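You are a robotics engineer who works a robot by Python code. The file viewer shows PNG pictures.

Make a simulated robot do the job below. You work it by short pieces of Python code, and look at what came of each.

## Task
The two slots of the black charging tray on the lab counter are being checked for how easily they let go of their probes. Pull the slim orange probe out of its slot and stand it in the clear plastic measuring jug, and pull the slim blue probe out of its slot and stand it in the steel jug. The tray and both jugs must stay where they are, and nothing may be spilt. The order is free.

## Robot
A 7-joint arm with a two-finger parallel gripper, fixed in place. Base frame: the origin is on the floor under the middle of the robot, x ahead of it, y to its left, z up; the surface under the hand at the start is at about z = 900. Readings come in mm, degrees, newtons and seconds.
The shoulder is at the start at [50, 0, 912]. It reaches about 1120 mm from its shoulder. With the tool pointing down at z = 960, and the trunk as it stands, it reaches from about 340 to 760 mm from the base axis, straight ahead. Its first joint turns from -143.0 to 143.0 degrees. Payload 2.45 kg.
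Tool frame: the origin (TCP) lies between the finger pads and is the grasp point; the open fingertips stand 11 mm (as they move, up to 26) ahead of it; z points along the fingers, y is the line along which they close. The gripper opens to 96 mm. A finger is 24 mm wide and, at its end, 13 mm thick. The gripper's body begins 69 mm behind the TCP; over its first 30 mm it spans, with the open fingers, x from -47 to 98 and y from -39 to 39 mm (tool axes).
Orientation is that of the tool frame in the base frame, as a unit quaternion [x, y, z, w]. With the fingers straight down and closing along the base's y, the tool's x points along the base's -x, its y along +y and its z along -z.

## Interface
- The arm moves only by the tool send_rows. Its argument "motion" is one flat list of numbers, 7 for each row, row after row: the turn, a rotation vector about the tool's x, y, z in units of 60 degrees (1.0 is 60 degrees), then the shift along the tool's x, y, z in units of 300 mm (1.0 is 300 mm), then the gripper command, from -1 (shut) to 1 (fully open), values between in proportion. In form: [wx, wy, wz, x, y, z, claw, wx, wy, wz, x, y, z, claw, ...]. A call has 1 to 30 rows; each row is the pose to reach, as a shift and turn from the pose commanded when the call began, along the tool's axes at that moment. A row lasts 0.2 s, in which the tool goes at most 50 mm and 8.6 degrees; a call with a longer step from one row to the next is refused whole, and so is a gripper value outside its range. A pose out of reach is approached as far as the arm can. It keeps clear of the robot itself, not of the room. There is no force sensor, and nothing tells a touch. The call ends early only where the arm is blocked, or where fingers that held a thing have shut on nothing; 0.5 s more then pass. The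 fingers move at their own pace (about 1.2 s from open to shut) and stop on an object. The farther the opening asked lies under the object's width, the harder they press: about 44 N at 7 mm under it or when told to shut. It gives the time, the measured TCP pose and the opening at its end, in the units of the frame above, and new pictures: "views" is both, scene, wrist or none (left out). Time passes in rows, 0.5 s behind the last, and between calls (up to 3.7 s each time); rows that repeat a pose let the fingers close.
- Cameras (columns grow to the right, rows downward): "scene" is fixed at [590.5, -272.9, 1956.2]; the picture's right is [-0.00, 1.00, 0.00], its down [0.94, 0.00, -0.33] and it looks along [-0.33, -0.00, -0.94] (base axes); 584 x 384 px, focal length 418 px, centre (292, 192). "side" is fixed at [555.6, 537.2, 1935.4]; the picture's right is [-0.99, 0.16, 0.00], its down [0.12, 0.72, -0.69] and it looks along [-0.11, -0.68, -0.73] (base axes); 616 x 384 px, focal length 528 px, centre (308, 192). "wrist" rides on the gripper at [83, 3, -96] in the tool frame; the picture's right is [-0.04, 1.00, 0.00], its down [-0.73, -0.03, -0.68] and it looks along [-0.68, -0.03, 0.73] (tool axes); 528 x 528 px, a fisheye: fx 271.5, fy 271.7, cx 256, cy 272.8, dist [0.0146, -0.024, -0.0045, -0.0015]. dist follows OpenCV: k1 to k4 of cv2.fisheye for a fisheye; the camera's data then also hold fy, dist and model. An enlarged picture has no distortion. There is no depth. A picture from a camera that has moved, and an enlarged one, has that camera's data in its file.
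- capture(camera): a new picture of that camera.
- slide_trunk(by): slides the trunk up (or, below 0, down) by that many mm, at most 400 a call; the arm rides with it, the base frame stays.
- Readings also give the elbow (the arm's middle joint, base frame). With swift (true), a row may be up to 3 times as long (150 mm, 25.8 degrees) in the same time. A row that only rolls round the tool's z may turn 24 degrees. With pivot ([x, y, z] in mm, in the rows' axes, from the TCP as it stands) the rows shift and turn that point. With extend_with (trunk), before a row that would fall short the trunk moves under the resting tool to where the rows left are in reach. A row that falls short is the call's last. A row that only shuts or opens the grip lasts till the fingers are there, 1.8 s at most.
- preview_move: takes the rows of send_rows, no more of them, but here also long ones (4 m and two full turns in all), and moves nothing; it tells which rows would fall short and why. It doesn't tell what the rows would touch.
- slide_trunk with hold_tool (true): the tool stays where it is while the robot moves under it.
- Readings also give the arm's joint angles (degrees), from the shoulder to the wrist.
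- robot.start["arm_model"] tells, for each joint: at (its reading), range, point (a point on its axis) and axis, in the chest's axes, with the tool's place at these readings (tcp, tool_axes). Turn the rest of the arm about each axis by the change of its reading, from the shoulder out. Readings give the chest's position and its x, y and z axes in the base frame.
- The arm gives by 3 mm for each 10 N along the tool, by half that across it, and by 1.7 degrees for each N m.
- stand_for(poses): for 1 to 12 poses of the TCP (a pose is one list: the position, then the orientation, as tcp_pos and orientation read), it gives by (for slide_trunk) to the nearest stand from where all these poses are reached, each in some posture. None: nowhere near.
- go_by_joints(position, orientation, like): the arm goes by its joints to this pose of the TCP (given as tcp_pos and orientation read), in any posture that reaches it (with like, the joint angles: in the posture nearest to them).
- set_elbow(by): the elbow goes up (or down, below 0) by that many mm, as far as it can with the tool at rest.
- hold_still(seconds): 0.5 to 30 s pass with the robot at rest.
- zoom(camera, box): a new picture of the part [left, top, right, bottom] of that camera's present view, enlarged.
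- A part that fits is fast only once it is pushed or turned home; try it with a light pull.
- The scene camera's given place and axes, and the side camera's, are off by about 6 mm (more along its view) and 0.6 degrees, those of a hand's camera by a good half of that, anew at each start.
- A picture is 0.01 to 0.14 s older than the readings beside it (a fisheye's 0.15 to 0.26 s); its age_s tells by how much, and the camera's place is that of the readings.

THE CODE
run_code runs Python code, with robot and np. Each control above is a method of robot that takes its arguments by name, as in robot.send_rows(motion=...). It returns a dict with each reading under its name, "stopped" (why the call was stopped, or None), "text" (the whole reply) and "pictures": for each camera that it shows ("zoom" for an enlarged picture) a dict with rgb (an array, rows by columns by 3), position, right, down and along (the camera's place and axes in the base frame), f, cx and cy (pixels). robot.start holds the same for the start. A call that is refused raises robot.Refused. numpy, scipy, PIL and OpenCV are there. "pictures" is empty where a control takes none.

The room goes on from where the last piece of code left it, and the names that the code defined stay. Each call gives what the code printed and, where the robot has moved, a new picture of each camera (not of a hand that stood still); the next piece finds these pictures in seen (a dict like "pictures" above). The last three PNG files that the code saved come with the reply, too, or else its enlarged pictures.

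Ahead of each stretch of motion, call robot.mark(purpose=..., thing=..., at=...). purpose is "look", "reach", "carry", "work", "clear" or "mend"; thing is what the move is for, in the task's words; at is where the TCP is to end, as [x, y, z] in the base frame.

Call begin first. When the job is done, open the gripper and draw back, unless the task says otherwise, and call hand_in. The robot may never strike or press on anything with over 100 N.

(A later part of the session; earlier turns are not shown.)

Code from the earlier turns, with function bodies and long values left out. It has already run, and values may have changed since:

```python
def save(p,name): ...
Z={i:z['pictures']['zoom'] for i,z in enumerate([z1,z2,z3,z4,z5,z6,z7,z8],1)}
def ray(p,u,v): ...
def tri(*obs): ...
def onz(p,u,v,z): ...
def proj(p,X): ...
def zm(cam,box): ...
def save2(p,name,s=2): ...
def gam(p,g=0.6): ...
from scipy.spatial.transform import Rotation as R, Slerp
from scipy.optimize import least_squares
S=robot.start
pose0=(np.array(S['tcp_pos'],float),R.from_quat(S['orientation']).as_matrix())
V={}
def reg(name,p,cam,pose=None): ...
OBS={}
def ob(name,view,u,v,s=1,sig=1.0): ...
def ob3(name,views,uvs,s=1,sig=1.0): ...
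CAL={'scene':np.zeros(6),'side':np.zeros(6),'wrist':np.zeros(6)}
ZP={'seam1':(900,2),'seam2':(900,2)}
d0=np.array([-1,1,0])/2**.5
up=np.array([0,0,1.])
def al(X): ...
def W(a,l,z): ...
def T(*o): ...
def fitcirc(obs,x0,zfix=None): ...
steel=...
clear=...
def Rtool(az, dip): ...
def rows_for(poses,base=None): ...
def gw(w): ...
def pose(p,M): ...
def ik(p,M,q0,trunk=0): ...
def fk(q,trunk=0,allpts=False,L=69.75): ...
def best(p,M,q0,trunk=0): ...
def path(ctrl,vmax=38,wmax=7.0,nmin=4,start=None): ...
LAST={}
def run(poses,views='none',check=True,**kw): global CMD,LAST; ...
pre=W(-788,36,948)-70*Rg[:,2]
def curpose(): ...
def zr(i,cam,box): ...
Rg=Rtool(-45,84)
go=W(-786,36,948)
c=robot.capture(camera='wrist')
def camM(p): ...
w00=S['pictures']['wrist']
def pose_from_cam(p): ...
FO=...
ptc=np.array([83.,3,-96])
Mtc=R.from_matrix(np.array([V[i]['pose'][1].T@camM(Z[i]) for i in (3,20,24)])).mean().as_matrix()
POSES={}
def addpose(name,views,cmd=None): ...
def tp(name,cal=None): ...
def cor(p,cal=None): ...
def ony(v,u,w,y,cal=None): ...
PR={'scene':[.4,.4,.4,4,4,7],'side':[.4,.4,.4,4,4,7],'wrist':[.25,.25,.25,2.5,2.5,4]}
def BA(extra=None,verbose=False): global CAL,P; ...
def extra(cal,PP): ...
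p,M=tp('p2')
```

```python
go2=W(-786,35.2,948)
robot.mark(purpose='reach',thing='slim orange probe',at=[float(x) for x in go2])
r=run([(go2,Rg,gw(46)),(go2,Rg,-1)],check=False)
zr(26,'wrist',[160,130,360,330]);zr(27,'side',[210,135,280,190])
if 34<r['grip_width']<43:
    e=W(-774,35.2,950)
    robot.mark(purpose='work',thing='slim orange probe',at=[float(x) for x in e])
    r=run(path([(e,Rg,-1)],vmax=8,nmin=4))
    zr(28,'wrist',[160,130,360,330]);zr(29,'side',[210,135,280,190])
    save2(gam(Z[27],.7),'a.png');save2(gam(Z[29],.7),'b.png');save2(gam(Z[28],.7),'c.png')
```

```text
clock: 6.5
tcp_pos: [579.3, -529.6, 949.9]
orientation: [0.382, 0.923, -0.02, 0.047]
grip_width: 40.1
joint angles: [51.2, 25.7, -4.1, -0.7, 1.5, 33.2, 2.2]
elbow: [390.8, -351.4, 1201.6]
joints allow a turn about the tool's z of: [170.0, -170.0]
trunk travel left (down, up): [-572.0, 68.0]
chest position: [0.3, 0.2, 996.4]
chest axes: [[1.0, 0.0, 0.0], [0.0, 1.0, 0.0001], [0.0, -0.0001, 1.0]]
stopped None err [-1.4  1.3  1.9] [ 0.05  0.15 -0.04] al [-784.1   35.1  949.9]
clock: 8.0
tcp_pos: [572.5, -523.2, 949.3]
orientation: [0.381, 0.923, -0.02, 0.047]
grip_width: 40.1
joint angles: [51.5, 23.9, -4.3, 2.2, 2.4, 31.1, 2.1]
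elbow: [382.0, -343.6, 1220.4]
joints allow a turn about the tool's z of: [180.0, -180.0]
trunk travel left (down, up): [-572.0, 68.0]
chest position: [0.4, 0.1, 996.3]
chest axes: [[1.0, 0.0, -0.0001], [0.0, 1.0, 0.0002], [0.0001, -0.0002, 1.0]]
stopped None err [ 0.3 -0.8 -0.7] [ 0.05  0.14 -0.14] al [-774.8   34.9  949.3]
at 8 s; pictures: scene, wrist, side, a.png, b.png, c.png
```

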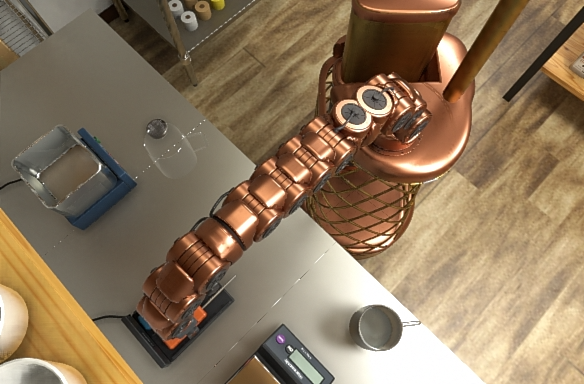

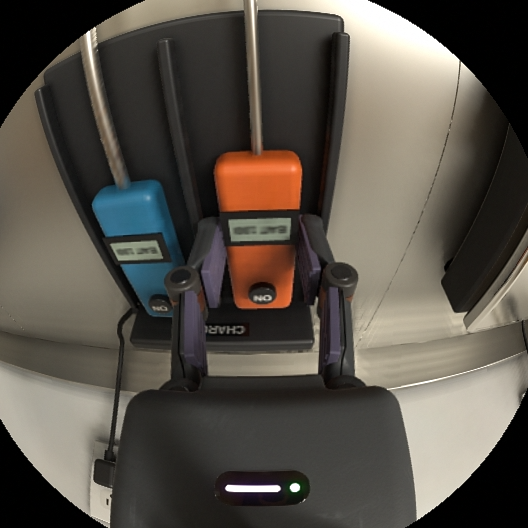

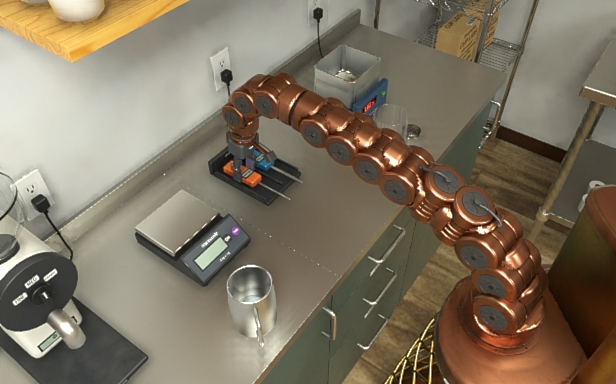

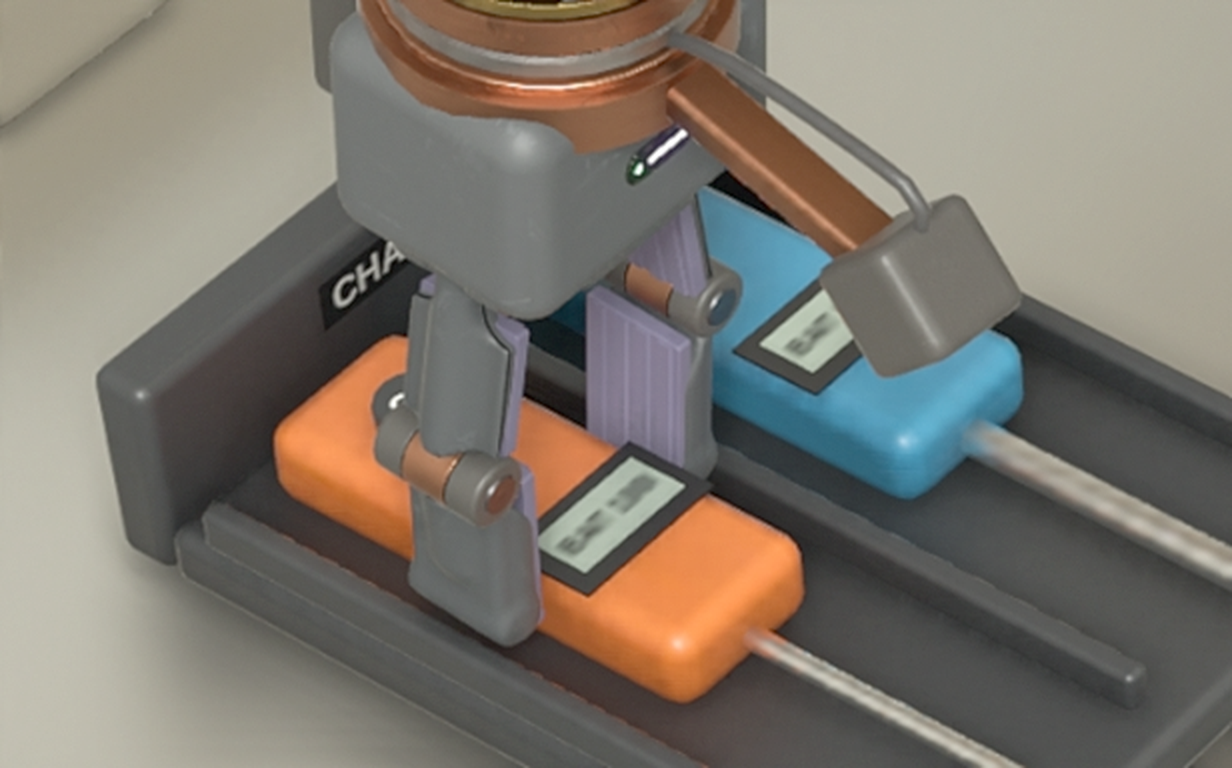

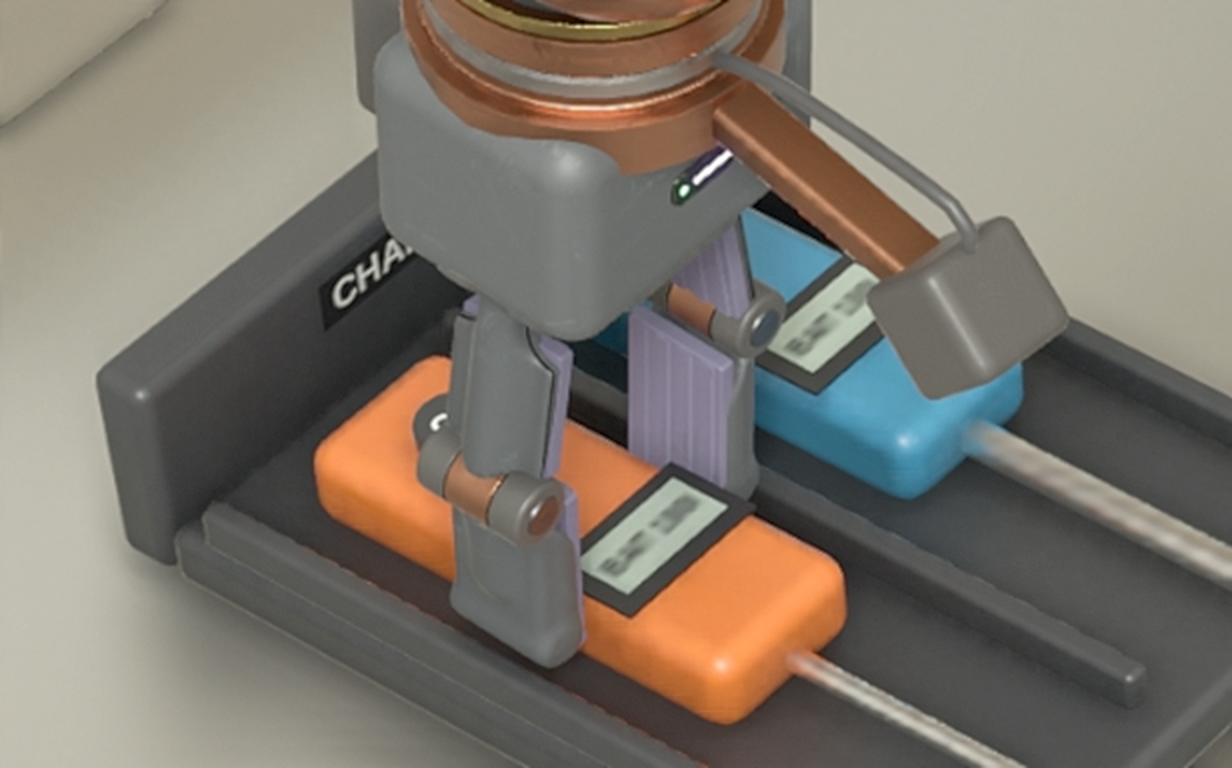

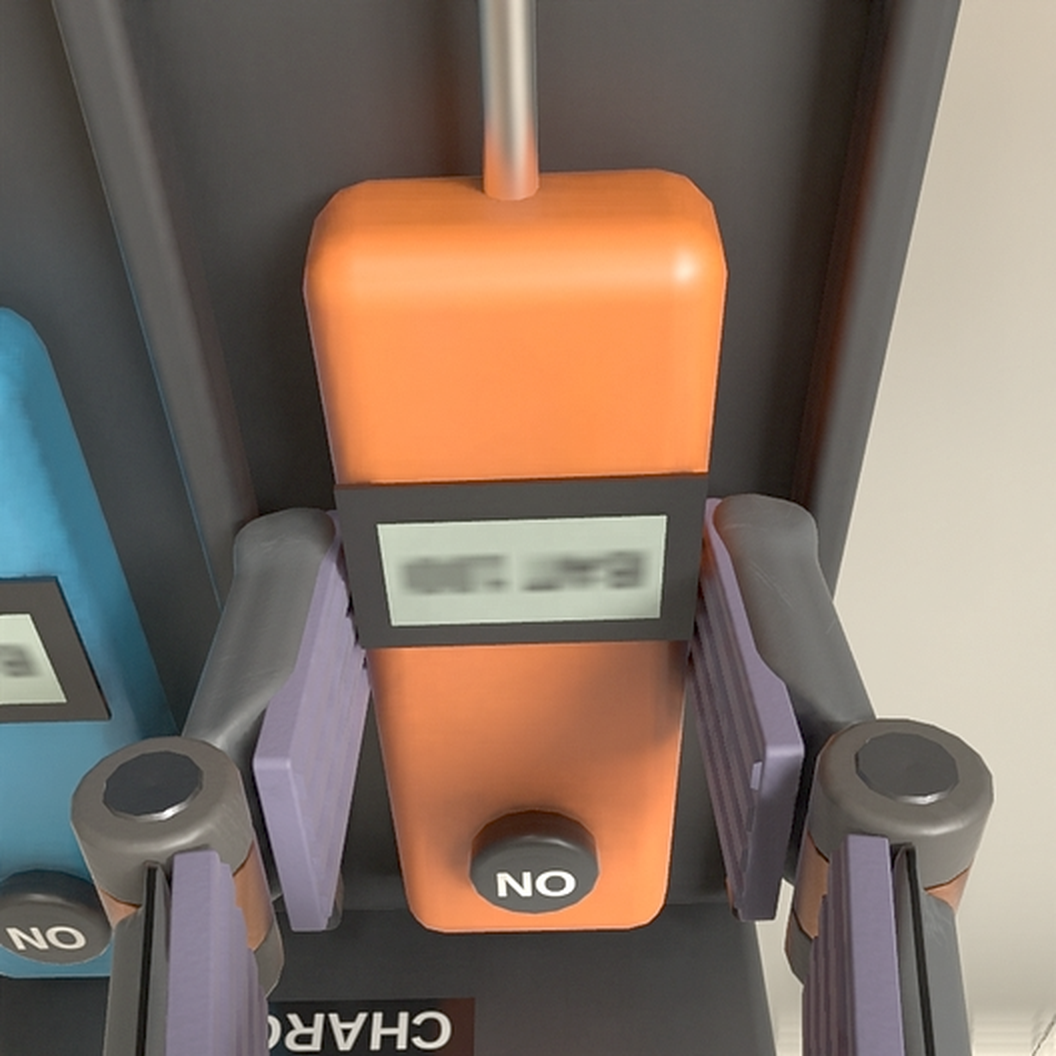

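```python
zr(30,'side',[355,95,435,160]);zr(31,'scene',[132,112,212,186])
print('clear rim',fitcirc(clear,[130,-580,1040,45]))
print('steel rim',fitcirc(steel,[560,-60,1040,45]))
def contrast(p,k=2.0):
    q=dict(p);a=p['rgb'].astype(float);m=np.median(a,axis=(0,1));q['rgb']=np.clip((a-m)*k+128,0,255).astype('uint8');return q
save2(contrast(Z[30]),'a.png');save2(contrast(Z[31],3),'b.png')
```

```text
clear rim (array([ 151.2, -587.9, 1028.7,   47.8]), array([ 0.6,  1.6,  0.7, -0.7, -0.7,  0.1, -0.7, -0.1,  0.2, -1. , -0.4,
        0.5]))
steel rim (array([ 584.9,  -88.3, 1029.9,   46.8]), array([ 0. , -0.7,  1.2, -0.6, -0.3,  2.2,  0.7, -2. ,  0.2, -0.7, -0.4,
        1. ,  0.7, -3. , -1.7,  1.4,  0.9,  0.2, -0.8,  1.5,  0.4, -0.3,
       -0.2]))
at 8 s; pictures: a.png, b.png
```

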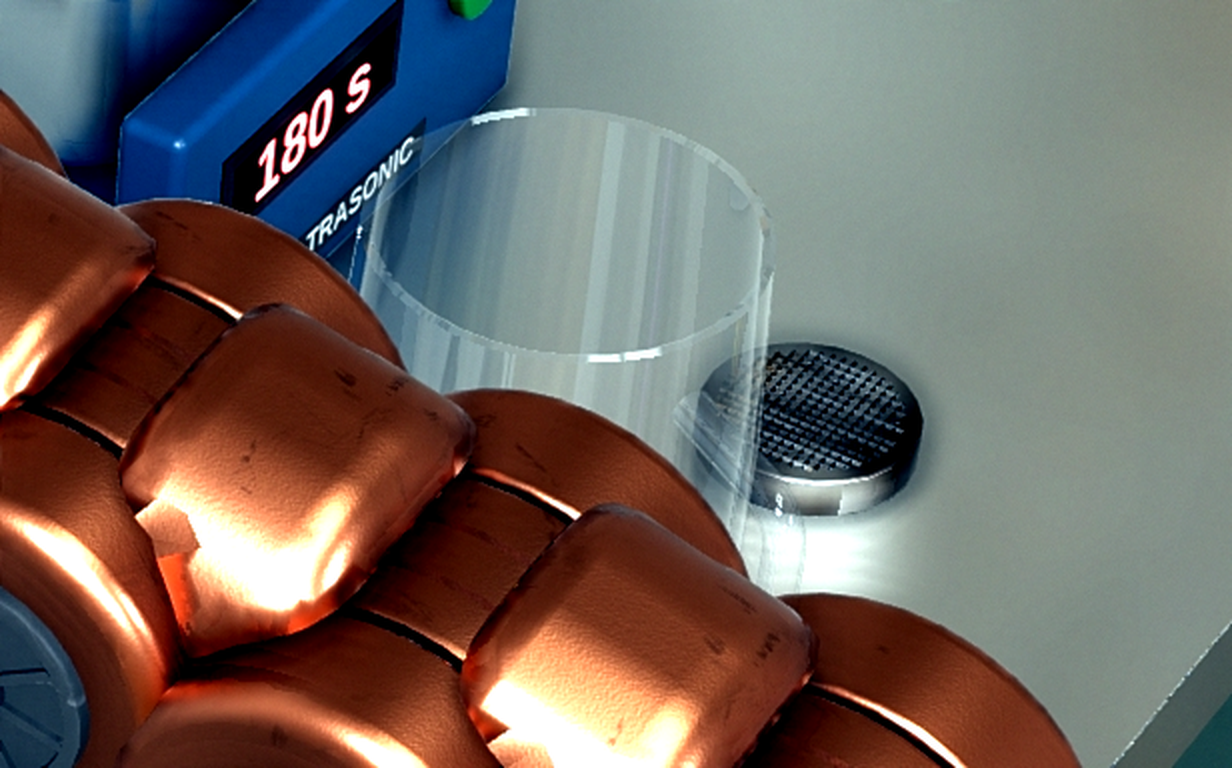

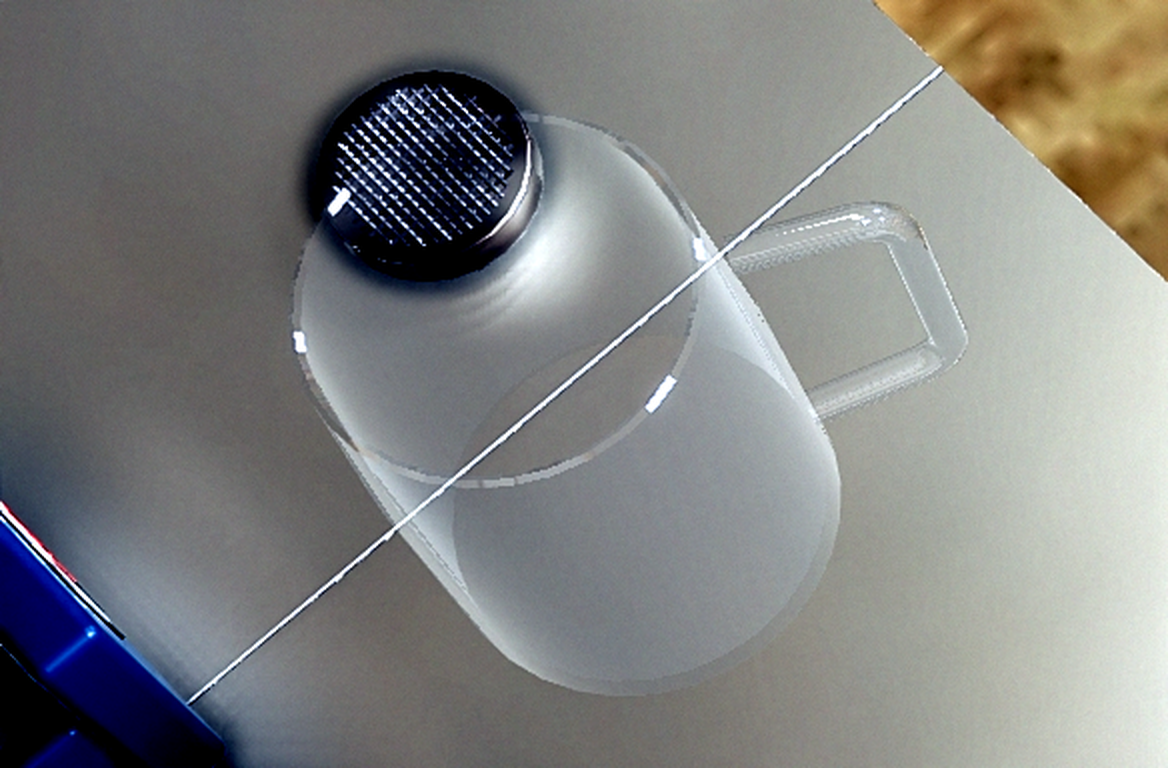

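```python
h=lambda L:[(u/2,v/2) for u,v in L]
clear=[(31,h([(299,342),(340,201),(540,118),(625,147),(699,248),(661,394),(565,465),(495,483),(420,474),(355,443)])),(30,h([(500,118),(620,119),(705,154),(762,215),(745,303),(625,355),(520,347),(430,315),(380,268)]))]
print('rim',fitcirc(clear,[130,-580,1040,45]))
for z in (900,904,908):
    print(z,'outer base',fitcirc([(31,h([(510,660),(560,685),(630,695),(720,675),(790,620),(830,555),(841,490)]))],[130,-580,900,45],z)[0],
     'inner',fitcirc([(31,h([(454,520),(480,425),(560,360),(720,347),(790,395),(630,683),(740,645),(800,575)]))],[130,-580,900,45],z)[0])
# probe in the tool frame
pg=W(-784.6,35.2,949.3)
tipO=Rg.T@(W(-630.5,35.2,921)-pg);axT=Rg.T@d0;upT=Rg.T@up;print('tip in tool',tipO,axT)
def place(J,az,lean,lat,z,tip):
    M=Rtool(az,lean-6);hh=np.array([np.cos(np.radians(az)),np.sin(np.radians(az)),0])
    t=np.array([J[0],J[1],z])+lat*hh;return t-M@tip,M
JC=np.array([151.2,-587.9,1029])
def bodypts(p,M,tip):
    return np.array([p+M@(tip-s*axT+u_*upT+np.array([0,y,0])) for s in np.arange(110,222,1.) for u_ in (-11,13) for y in (-20,20)])
for lean in (18,20,22,24,26,28):
  for lat in (-36,-40):
    p,M=place(JC,-28,lean,lat,908,tipO);B=bodypts(p,M,tipO);B=B[B[:,2]<1030]
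    print(lean,lat,p.round(0),'max r under rim',np.hypot(*(B[:,:2]-JC[:2]).T).max().round(1),'finger low',(p+M@[12,0,25.4])[2].round(0),(p+M@[18,0,-25])[2].round(0),'cam',(p+M@[112,0,-95]-JC).round(0))
```

```text
rim (array([ 151.1, -588.1, 1028. ,   47.1]), array([ 0.1,  0.2,  0.1, -0. ,  0.5,  0.2,  0. ,  0.5,  0.2,  0.7, -1.3,
        0.1, -0.1,  0.2,  0.1, -0.2, -1.4, -0.1,  0.1]))
900 outer base [ 151.3 -588.1  908.3   52.2] inner [ 150.5 -589.1  900.    49. ]
904 outer base [ 153.  -586.9  900.    52. ] inner [ 152.2 -587.9  901.    48.8]
908 outer base [ 154.7 -585.7  902.1   51.8] inner [ 153.9 -586.7  900.    48.6]
tip in tool [1.56213980e+02 8.97378915e-14 1.20371334e+01] [ 9.94521895e-01  8.86511593e-17 -1.04528463e-01]
18 -36 [ 138. -581. 1063.] max r under rim 25.0 finger low 1046.0 1051.0 cam [-116.   62.  -55.]
18 -40 [ 134. -579. 1063.] max r under rim 27.2 finger low 1046.0 1051.0 cam [-120.   64.  -55.]
20 -36 [ 142. -583. 1062.] max r under rim 28.2 finger low 1045.0 1051.0 cam [-114.   61.  -52.]
20 -40 [ 139. -581. 1062.] max r under rim 25.5 finger low 1045.0 1051.0 cam [-118.   63.  -52.]
22 -36 [ 147. -586. 1061.] max r under rim 32.1 finger low 1043.0 1051.0 cam [-112.   59.  -49.]
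22 -40 [ 144. -584. 1061.] max r under rim 29.1 finger low 1043.0 1051.0 cam [-115.   61.  -49.]
24 -36 [ 152. -588. 1060.] max r under rim 36.2 finger low 1041.0 1051.0 cam [-110.   58.  -46.]
24 -40 [ 148. -586. 1060.] max r under rim 32.9 finger low 1041.0 1051.0 cam [-113.   60.  -46.]
26 -36 [ 157. -591. 1059.] max r under rim 40.9 finger low 1039.0 1051.0 cam [-107.   57.  -43.]
26 -40 [ 153. -589. 1059.] max r under rim 37.5 finger low 1039.0 1051.0 cam [-111.   59.  -43.]
28 -36 [ 161. -593. 1057.] max r under rim 45.9 finger low 1037.0 1050.0 cam [-105.   56.  -40.]
28 -40 [ 158. -591. 1057.] max r under rim 42.3 finger low 1037.0 1050.0 cam [-108.   58.  -40.]
at 8 s; pictures: none, as the robot has not moved
```

```python
JC=np.array([151.1,-588.1,1028]);azC=-25
pa,Ma=place(JC,azC,13.5,-14,1052,tipO);pb,Mb=place(JC,azC,13.5,-2,905,tipO)
ctrl=[(W(-755,35.2,985),Rtool(-45,84),-1),(W(-720,20,1090),Rtool(-44,66),-1),(np.array([300,-575,1235.]),Rtool(-31,20),-1),(pa,Ma,-1)]
ps=path(ctrl,vmax=36,wmax=6.0)
ps2=path([(pb,Mb,-1)],vmax=25,start=ps[-1])
q=np.array(LAST['joint angles'])
for p,M,g in ps+ps2:
    q,e=ik(p,M,q);t=p+M@tipO;print(p.round(0),'tip',t.round(0),round(np.hypot(*(t-JC)[:2])),q,e)
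print(len(ps),len(ps2),robot.preview_move(motion=rows_for((ps+ps2[1::2]+ps2[-1:])[:30]))['text'])
```

```text
[ 569. -520.  957.] tip [ 460. -411.  929.] 357 [52.1 23.3 -4.6  2.9  3.  30.8  2. ] 0.0
[ 563. -514.  975.] tip [ 454. -406.  944.] 354 [53.3 21.8 -5.3  4.4  4.2 29.9  1.9] 0.0
[ 552. -507. 1004.] tip [ 445. -400.  965.] 348 [55.  19.2 -6.4  7.1  6.7 27.7  1. ] 0.0
[ 541. -502. 1037.] tip [ 436. -398.  985.] 342 [56.4 16.3 -7.2 10.2  9.7 24.8 -1.1] 0.0
[ 525. -502. 1067.] tip [ 423. -403. 1000.] 329 [57.2 13.6 -7.1 13.3 12.9 21.6 -5.4] 0.0
[ 504. -506. 1091.] tip [ 405. -414. 1011.] 308 [ 57.6  11.3  -5.9  16.1  15.8  18.5 -11.7] 0.0
[ 480. -512. 1113.] tip [ 386. -428. 1019.] 285 [ 57.7   9.4  -3.8  18.4  18.   15.7 -19.2] 0.0
[ 454. -520. 1133.] tip [ 367. -444. 1027.] 259 [ 57.8   7.8  -0.6  20.4  19.6  13.3 -27.7] 0.0
[ 428. -529. 1152.] tip [ 347. -462. 1035.] 233 [ 58.2   6.5   3.3  21.9  20.2  11.3 -36.6] 0.0
[ 400. -539. 1170.] tip [ 328. -481. 1043.] 206 [ 58.8   5.5   8.   23.   20.1   9.9 -45.9] 0.0
[ 370. -548. 1185.] tip [ 307. -500. 1051.] 179 [ 60.    4.6  13.1  23.7  19.3   9.  -55.4] 0.0
[ 339. -557. 1198.] tip [ 284. -518. 1056.] 150 [ 61.7   3.9  18.3  24.   18.2   8.8 -64.6] 0.0
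[ 305. -564. 1207.] tip [ 260. -534. 1060.] 122 [ 63.8   3.5  23.2  24.   17.1   9.4 -73.1] 0.0
[ 271. -571. 1213.] tip [ 235. -548. 1062.] 93 [ 66.2   3.4  27.3  23.6  16.4  10.7 -80.6] 0.0
[ 237. -576. 1215.] tip [ 209. -560. 1062.] 65 [ 68.4   3.5  30.7  22.8  16.4  12.6 -87. ] 0.0
[ 202. -581. 1215.] tip [ 182. -570. 1060.] 36 [ 70.4   3.9  33.3  21.8  16.8  15.  -92.4] 0.0
[ 172. -584. 1212.] tip [ 159. -577. 1056.] 13 [ 71.9   4.5  35.   20.7  17.7  17.3 -96.3] 0.0
[ 153. -585. 1210.] tip [ 144. -581. 1053.] 10 [ 72.6   4.9  35.8  20.   18.5  18.8 -98.4] 0.0
[ 146. -586. 1208.] tip [ 138. -582. 1052.] 14 [ 73.    5.2  36.   19.7  19.   19.4 -99.2] 0.0
[ 146. -586. 1203.] tip [ 139. -582. 1047.] 14 [  73.5    5.3   36.    19.9   19.5   19.3 -100.2] 0.0
[ 147. -586. 1190.] tip [ 140. -583. 1033.] 12 [  74.6    5.8   36.    20.4   20.8   19.1 -102.6] 0.0
[ 149. -587. 1169.] tip [ 141. -584. 1012.] 11 [  76.1    6.6   36.    21.    22.7   18.8 -106.4] 0.0
[ 151. -588. 1145.] tip [ 143. -584.  989.] 9 [  77.5    7.4   36.    21.6   24.8   18.5 -110.7] 0.0
[ 152. -589. 1122.] tip [ 145. -585.  966.] 7 [  78.5    8.4   36.    22.2   26.9   18.4 -114.9] 0.0
[ 154. -590. 1099.] tip [ 147. -586.  942.] 5 [  79.3    9.3   36.    22.5   28.9   18.3 -119. ] 0.0
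[ 156. -590. 1079.] tip [ 148. -587.  922.] 3 [  79.8   10.1   36.    22.8   30.7   18.3 -122.5] 0.0
[ 157. -591. 1066.] tip [ 149. -587.  910.] 2 [  80.    10.7   36.    22.9   31.8   18.4 -124.6] 0.0
[ 157. -591. 1061.] tip [ 149. -587.  905.] 2 [  80.    10.9   36.    22.9   32.2   18.4 -125.4] 0.0
19 9 every row is in reach
at 8 s; pictures: scene, wrist, side
```

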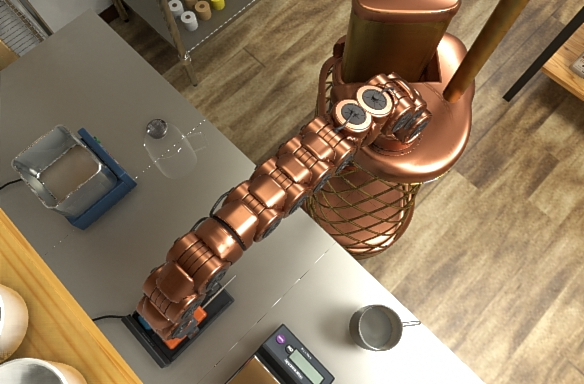

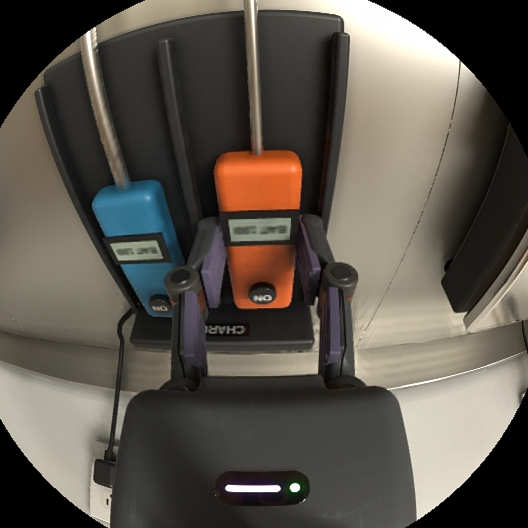

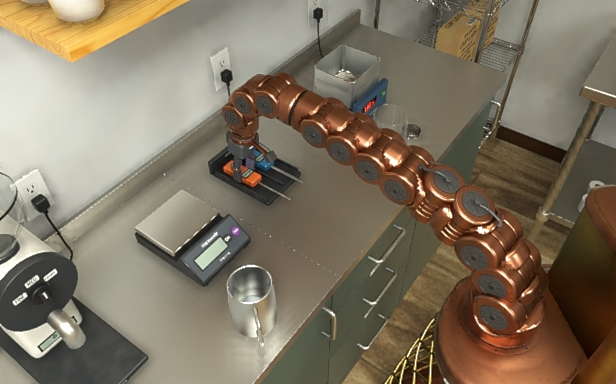

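```python
e=W(-758,35.2,982)
robot.mark(purpose='work',thing='slim orange probe',at=[float(x) for x in e])
r=run(path([(e,Rg,-1)],vmax=20,nmin=4))
zr(32,'wrist',[160,130,360,330]);zr(33,'side',[200,125,310,215])
save(gam(Z[32],.7),'a.png');save(gam(Z[33],.7),'b.png')
```

```text
clock: 9.2
tcp_pos: [561.3, -511.9, 982.4]
orientation: [0.381, 0.923, -0.02, 0.047]
grip_width: 40.1
joint angles: [51.2, 21.9, -4.0, 3.9, 3.1, 30.9, 1.7]
elbow: [372.5, -333.6, 1255.5]
joints allow a turn about the tool's z of: [180.0, -180.0]
trunk travel left (down, up): [-572.0, 68.0]
chest position: [0.3, 0.2, 996.4]
chest axes: [[1.0, 0.0, 0.0], [0.0, 1.0, 0.0001], [0.0, -0.0001, 1.0]]
stopped None err [ 0.4 -0.8  0.4] [ 0.05  0.14 -0.14] al [-758.9   34.9  982.4]
at 9 s; pictures: scene, wrist, side, a.png, b.png
```

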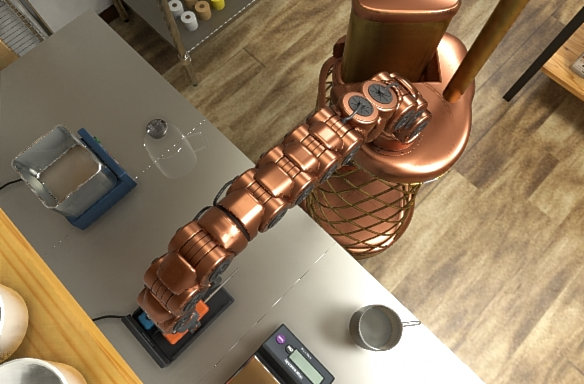

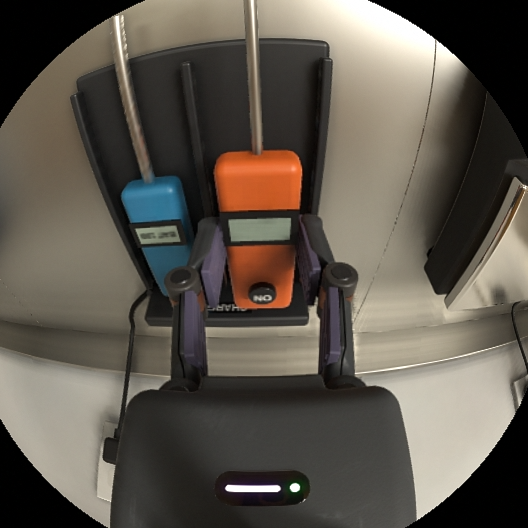

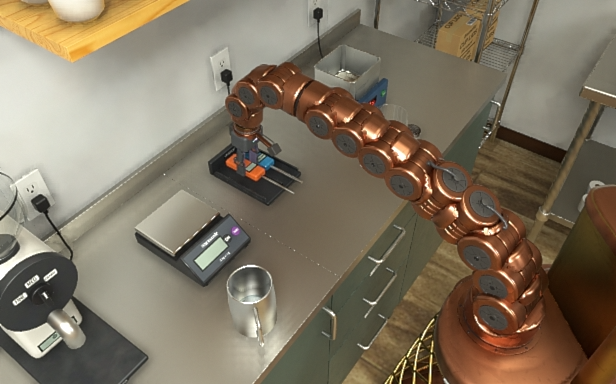

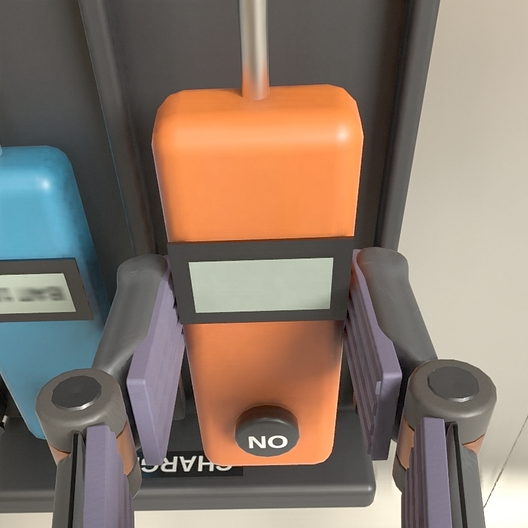

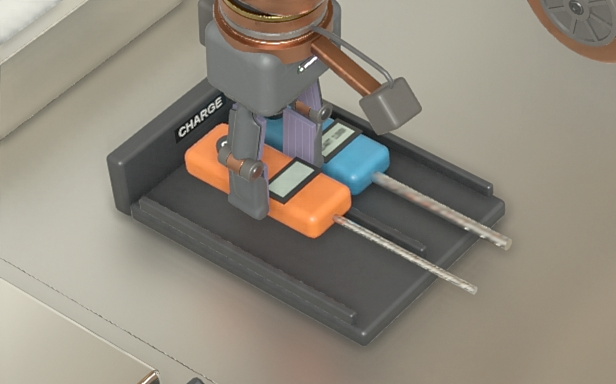

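```python
ctrl=[(W(-722,20,1085),Rtool(-44,68),-1),(np.array([300,-575,1235.]),Rtool(-31,20),-1),(pa,Ma,-1)]
ps=path(ctrl,vmax=36,wmax=6.0)
print([(round((p+M@tipO)[2]),round(np.hypot(*(p+M@tipO-JC)[:2]))) for p,M,g in ps])
robot.mark(purpose='carry',thing='slim orange probe',at=[float(x) for x in pb])
r=run(ps)
def box_at(cam,X,w,hh):
    u,v=proj(cor(cam+'0'),X);return [int(u-w/2),int(v-hh/2),int(u+w/2),int(v+hh/2)]
zr(34,'scene',box_at('scene',JC+70*up,150,110));zr(35,'side',box_at('side',JC+60*up,170,130))
save2(Z[34],'a.png');save2(Z[35],'b.png')
```

```text
[(958, 352), (968, 346), (983, 334), (997, 317), (1009, 297), (1019, 276), (1028, 252), (1036, 228), (1044, 202), (1050, 176), (1056, 148), (1060, 120), (1062, 92), (1062, 64), (1060, 36), (1056, 13), (1053, 10), (1052, 14)]
clock: 13.5
tcp_pos: [146.5, -585.9, 1207.7]
orientation: [0.163, 0.733, -0.145, 0.644]
grip_width: 40.1
joint angles: [72.8, 5.0, 36.4, 19.8, 18.3, 19.1, -99.4]
elbow: [-137.8, -256.9, 1288.4]
joints allow a turn about the tool's z of: [290.0, -70.0]
trunk travel left (down, up): [-572.0, 68.0]
chest position: [0.1, -0.2, 998.0]
chest axes: [[1.0, -0.0001, 0.0001], [0.0001, 1.0, 0.0001], [-0.0001, -0.0001, 1.0]]
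stopped None err [ 0.4 -0.1 -0.7] [ 0.22 -0.14 -0.12] al [-517.9 -310.7 1207.7]
at 13 s; pictures: scene, wrist, side, a.png, b.png
```

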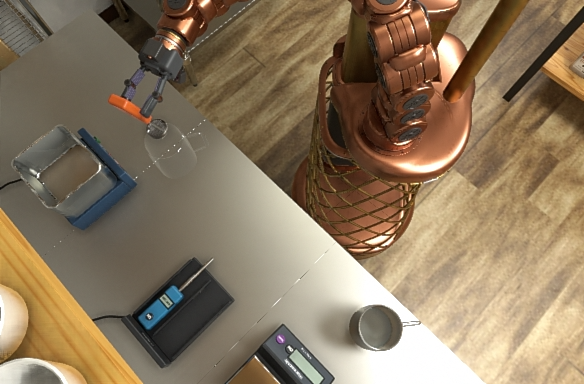

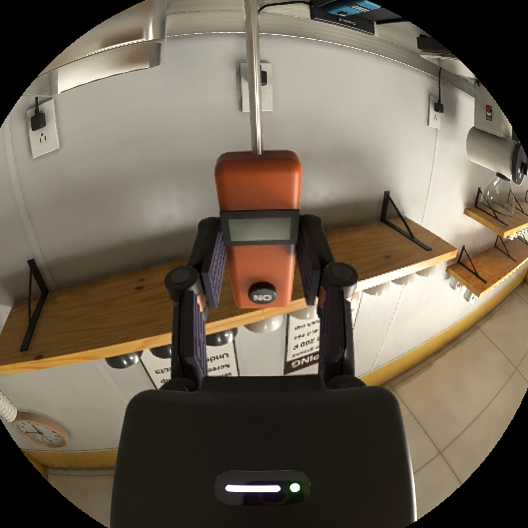

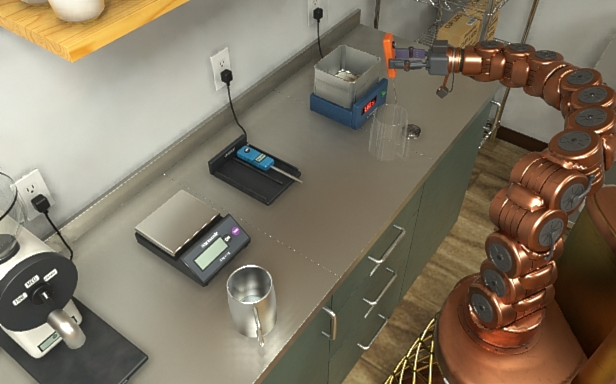

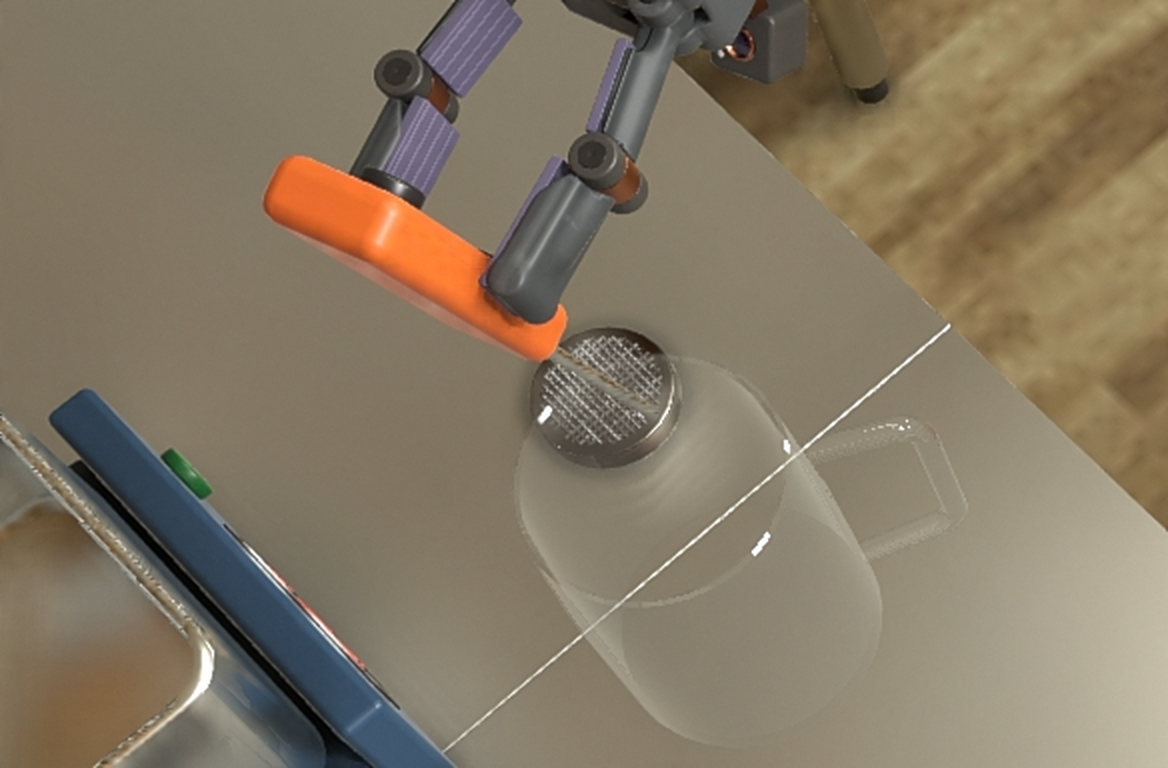

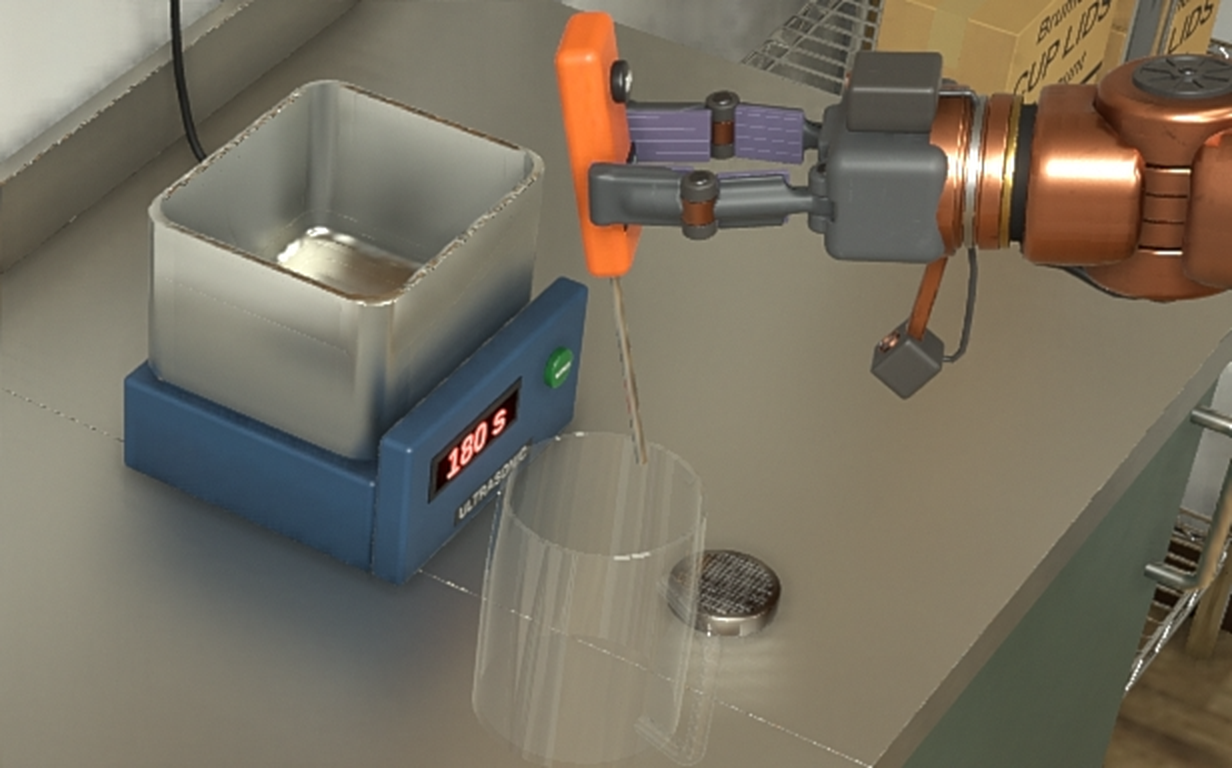

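```python
p,M=curpose();t=p+M@tipO
print(t,proj(cor(34),t)*2,proj(cor(35),t)*2)
print(T((34,650/2,410/2),(35,643/2,461/2)))
rt=p+M@(tipO-220*axT);print('rear',rt,proj(cor(34),rt)*2,proj(cor(35),rt)*2,T((34,330/2,202/2),(35,585/2,35/2)))
X,_,e=T((34,738/2,44/2),(35,889/2,342/2));print('cam',M.T@(X-p),e)
print([x.round(0) for x in fk(ik(pb,Mb,np.array(LAST['joint angles']))[0],0,True)[2]])
```

```text
[ 139.01401684 -582.83063067 1051.2319872 ] [651.2709397  417.36916731] [636.80102955 458.61679302]
(array([ 134.9, -584.6, 1048.1]), array([-508.8, -318. , 1048.1]), [0.2, 0.2])
rear [ 185.2564275  -603.97558136 1265.27527843] [321.55251509 210.26992173] [575.3892776   28.10866747] (array([ 180.7, -603.7, 1261.8]), array([-554.7, -299.1, 1261.8]), [0.0, 0.0])
cam [ 84.91089485   0.56048394 -99.97992695] [0.1, 0.1]
[array([ 50.,   0., 911.]), array([ 50.,   0., 996.]), array([  53.,  -13., 1065.]), array([  57.,  -38., 1130.]), array([  64.,  -75., 1188.]), array([  29., -112., 1236.]), array([ -35., -135., 1254.]), array([ -89., -179., 1256.]), array([-126., -237., 1242.]), array([-139., -299., 1213.]), array([-127., -356., 1175.]), array([-117., -406., 1141.]), array([ -84., -459., 1110.]), array([ -34., -503., 1088.]), array([  20., -528., 1080.]), array([ 156., -592., 1060.])]
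at 13 s; pictures: none, as the robot has not moved
```

```python
offC=np.array([4.2,0.7,2.5]);JC2=JC+offC
pb,Mb=place(JC2,azC,13.5,-4,907,tipO);pm,_=place(JC2,azC,13.5,-13,960,tipO)
robot.mark(purpose='carry',thing='slim orange probe',at=[float(x) for x in pb])
r=run(path([(pm,Mb,-1),(pb,Mb,-1)],vmax=22))
zr(36,'scene',[122,102,212,186]);zr(37,'side',[340,70,460,170]);zr(38,'wrist',[110,0,410,300])
save2(contrast(Z[36],2),'a.png');save2(contrast(Z[37],1.6),'b.png');save2(Z[38],'c.png')
```

```text
clock: 16.1
tcp_pos: [158.1, -589.4, 1064.1]
orientation: [0.162, 0.733, -0.144, 0.645]
grip_width: 40.1
joint angles: [87.5, 11.8, 28.7, 24.7, 46.8, 19.0, -133.6]
elbow: [-134.9, -307.5, 1234.3]
joints allow a turn about the tool's z of: [310.0, -40.0]
trunk travel left (down, up): [-572.0, 68.0]
chest position: [0.2, -0.3, 998.0]
chest axes: [[1.0, 0.0003, 0.0001], [-0.0003, 1.0, 0.0002], [-0.0001, -0.0002, 1.0]]
stopped None err [-1.2 -0.1  0.7] [ 0.05 -0.22 -0.12] al [-528.6 -305.  1064.1]
at 16 s; pictures: scene, wrist, side, a.png, b.png, c.png
```

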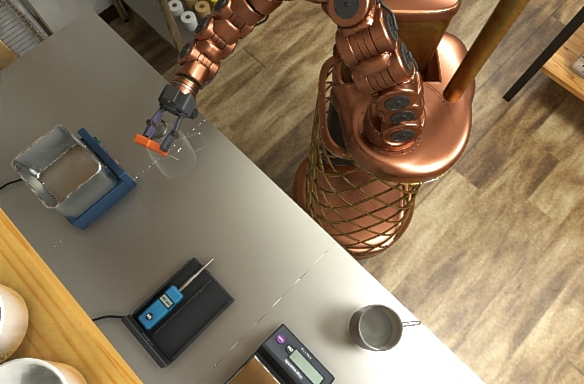

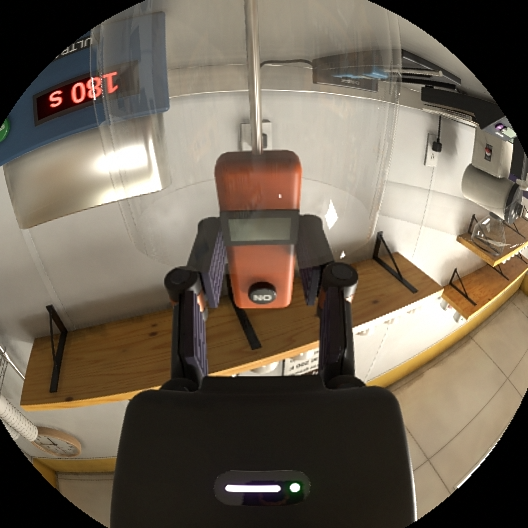

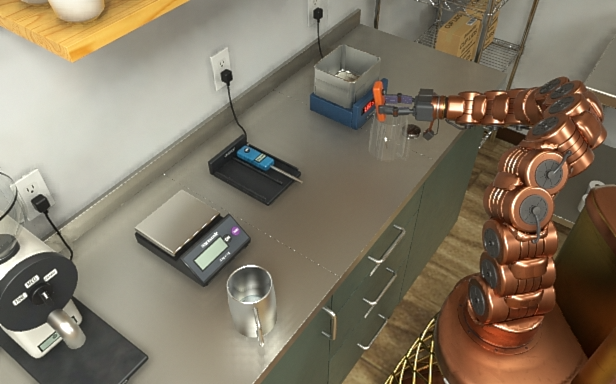

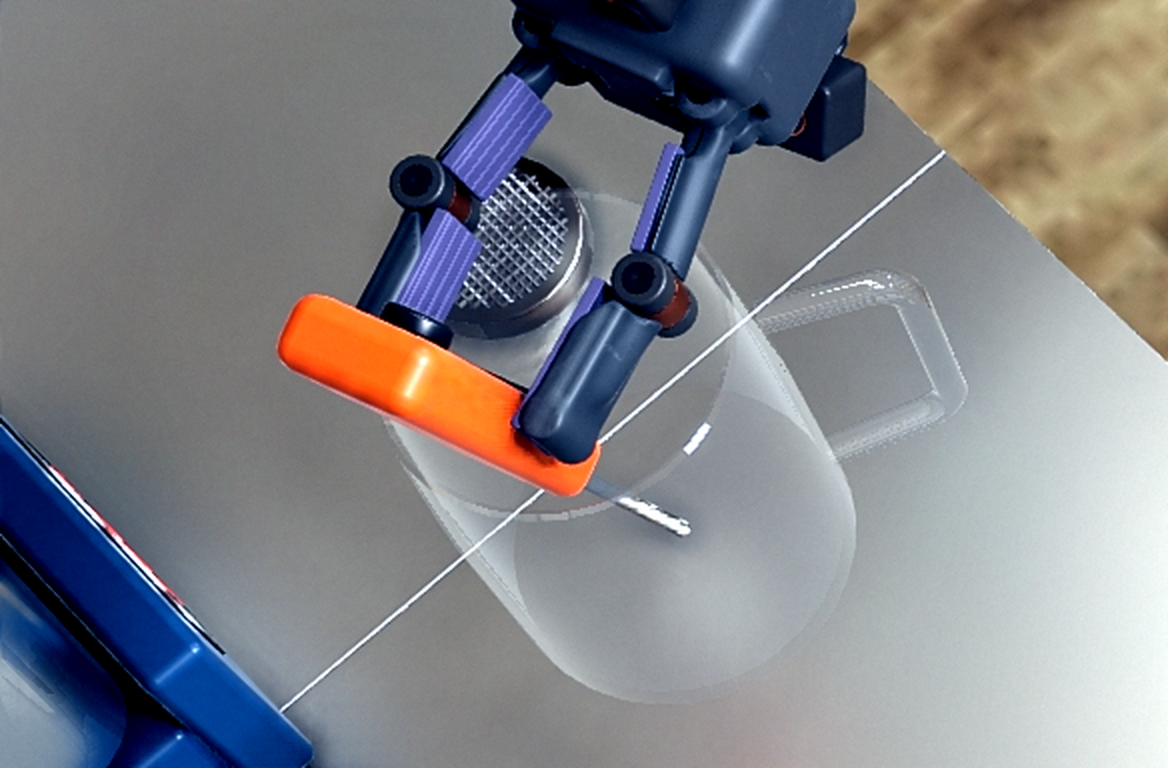

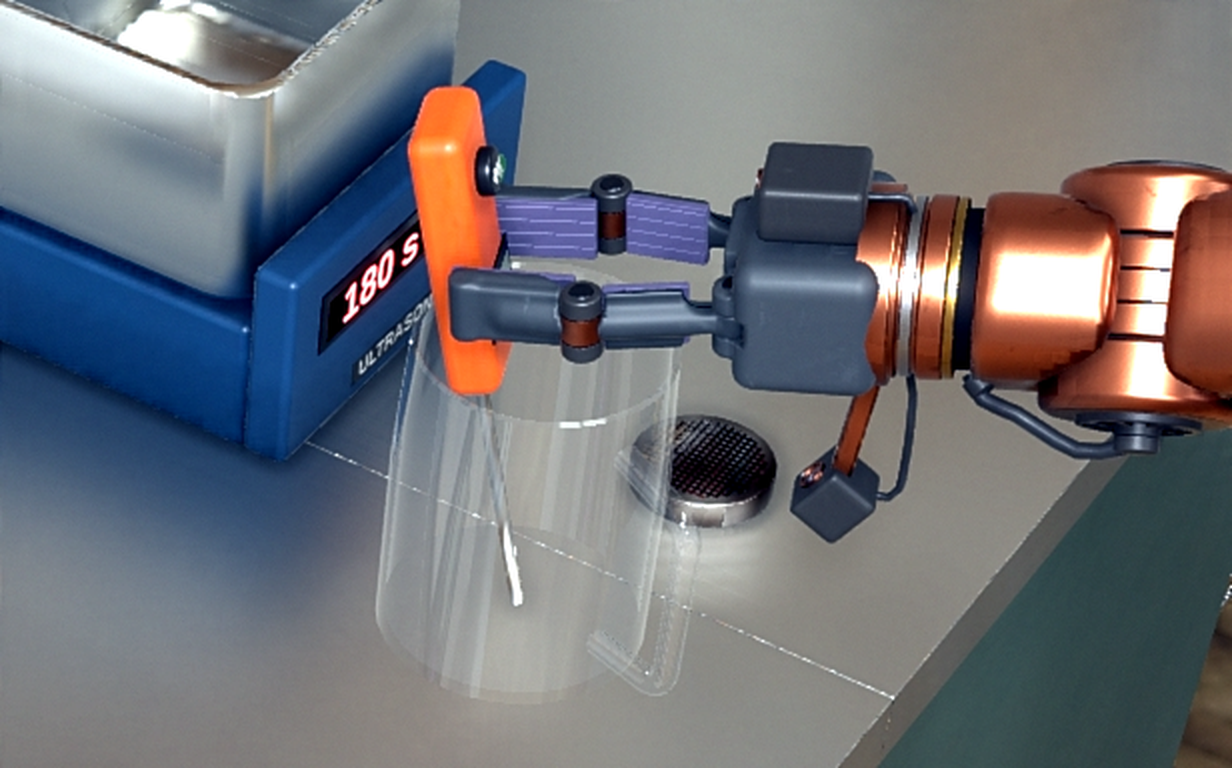

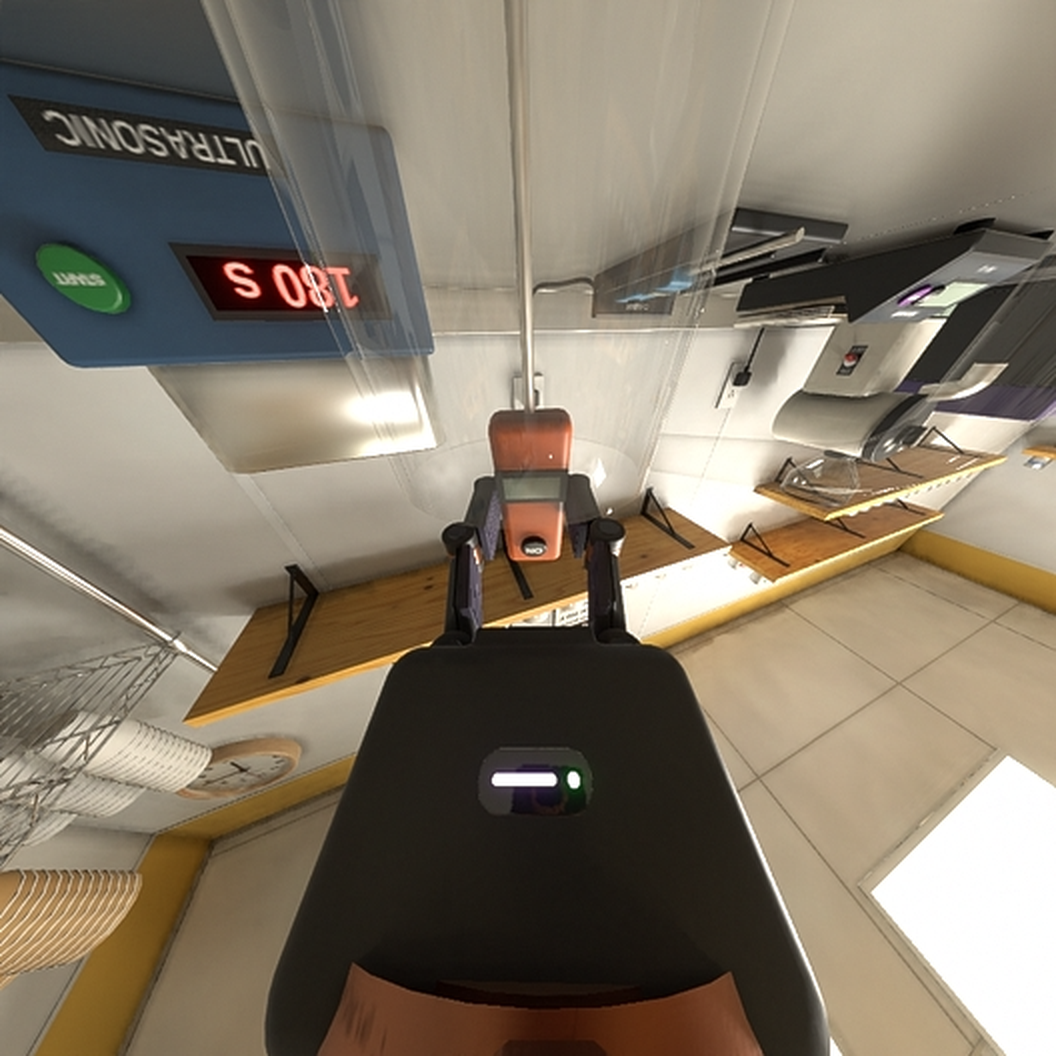

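```python
p,M=curpose();t=p+M@tipO
X,_,e=T((36,687/2,530/2),(37,518/2,602/2));print('tip kin',t,'seen',X,e,X-t)
rt=p+M@(tipO-220*axT);Xr,_,e=T((36,348/2,346/2),(37,442/2,117/2));print('rear',rt,Xr,e,Xr-rt)
B=bodypts(p+(X-t),M,tipO);B=B[B[:,2]<1028.5];print(np.sort(np.hypot(*(B[:,:2]-JC[:2]).T))[-3:])
hh=np.array([np.cos(np.radians(azC)),np.sin(np.radians(azC)),0]);print('tip lat',(X-JC)@hh,(X-JC)@M[:,1])
print('floor',fitcirc([(31,h([(454,520),(480,425),(560,360),(720,347),(790,395),(630,683),(740,645),(800,575)])),(37,h([(388,610),(420,667),(510,693),(590,675),(630,630),(580,540),(520,527)]))],[150,-588,903,49]))
print('base',fitcirc([(31,h([(510,660),(560,685),(630,695),(720,675),(790,620),(830,555),(841,490)])),(37,h([(376,612),(400,662),(450,693),(515,703),(580,690)]))],[150,-588,903,49]))
```

```text
tip kin [ 150.83977686 -586.37623456  907.62046139] seen [ 149.6 -585.   904.8] [0.5, 0.5] [-1.23977686  1.37623456 -2.82046139]
rear [ 196.82473191 -607.3491237  1121.73613534] [ 192.6 -607.6 1117.4] [0.5, 0.5] [-4.22473191 -0.2508763  -4.33613534]
[43.44836355 43.64633018 43.84460672]
tip lat -2.6695782919511526 2.4357180988789486
floor (array([ 150.7, -589.4,  899.3,   48.9]), array([-0.8,  1. ,  0.3,  0.8,  0.8,  0.3,  0. , -0.8, -1.7,  2.3,  0.7,
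       -1.4, -2. ,  1.4, -1. ]))
base (array([ 152.3, -587.9,  896.8,   50.5]), array([ 0.7, -0.1, -0.6, -0.4, -0.8,  0.1,  1.1, -0.4,  0.6,  1.1, -0. ,
       -1.1]))
at 16 s; pictures: none, as the robot has not moved
```

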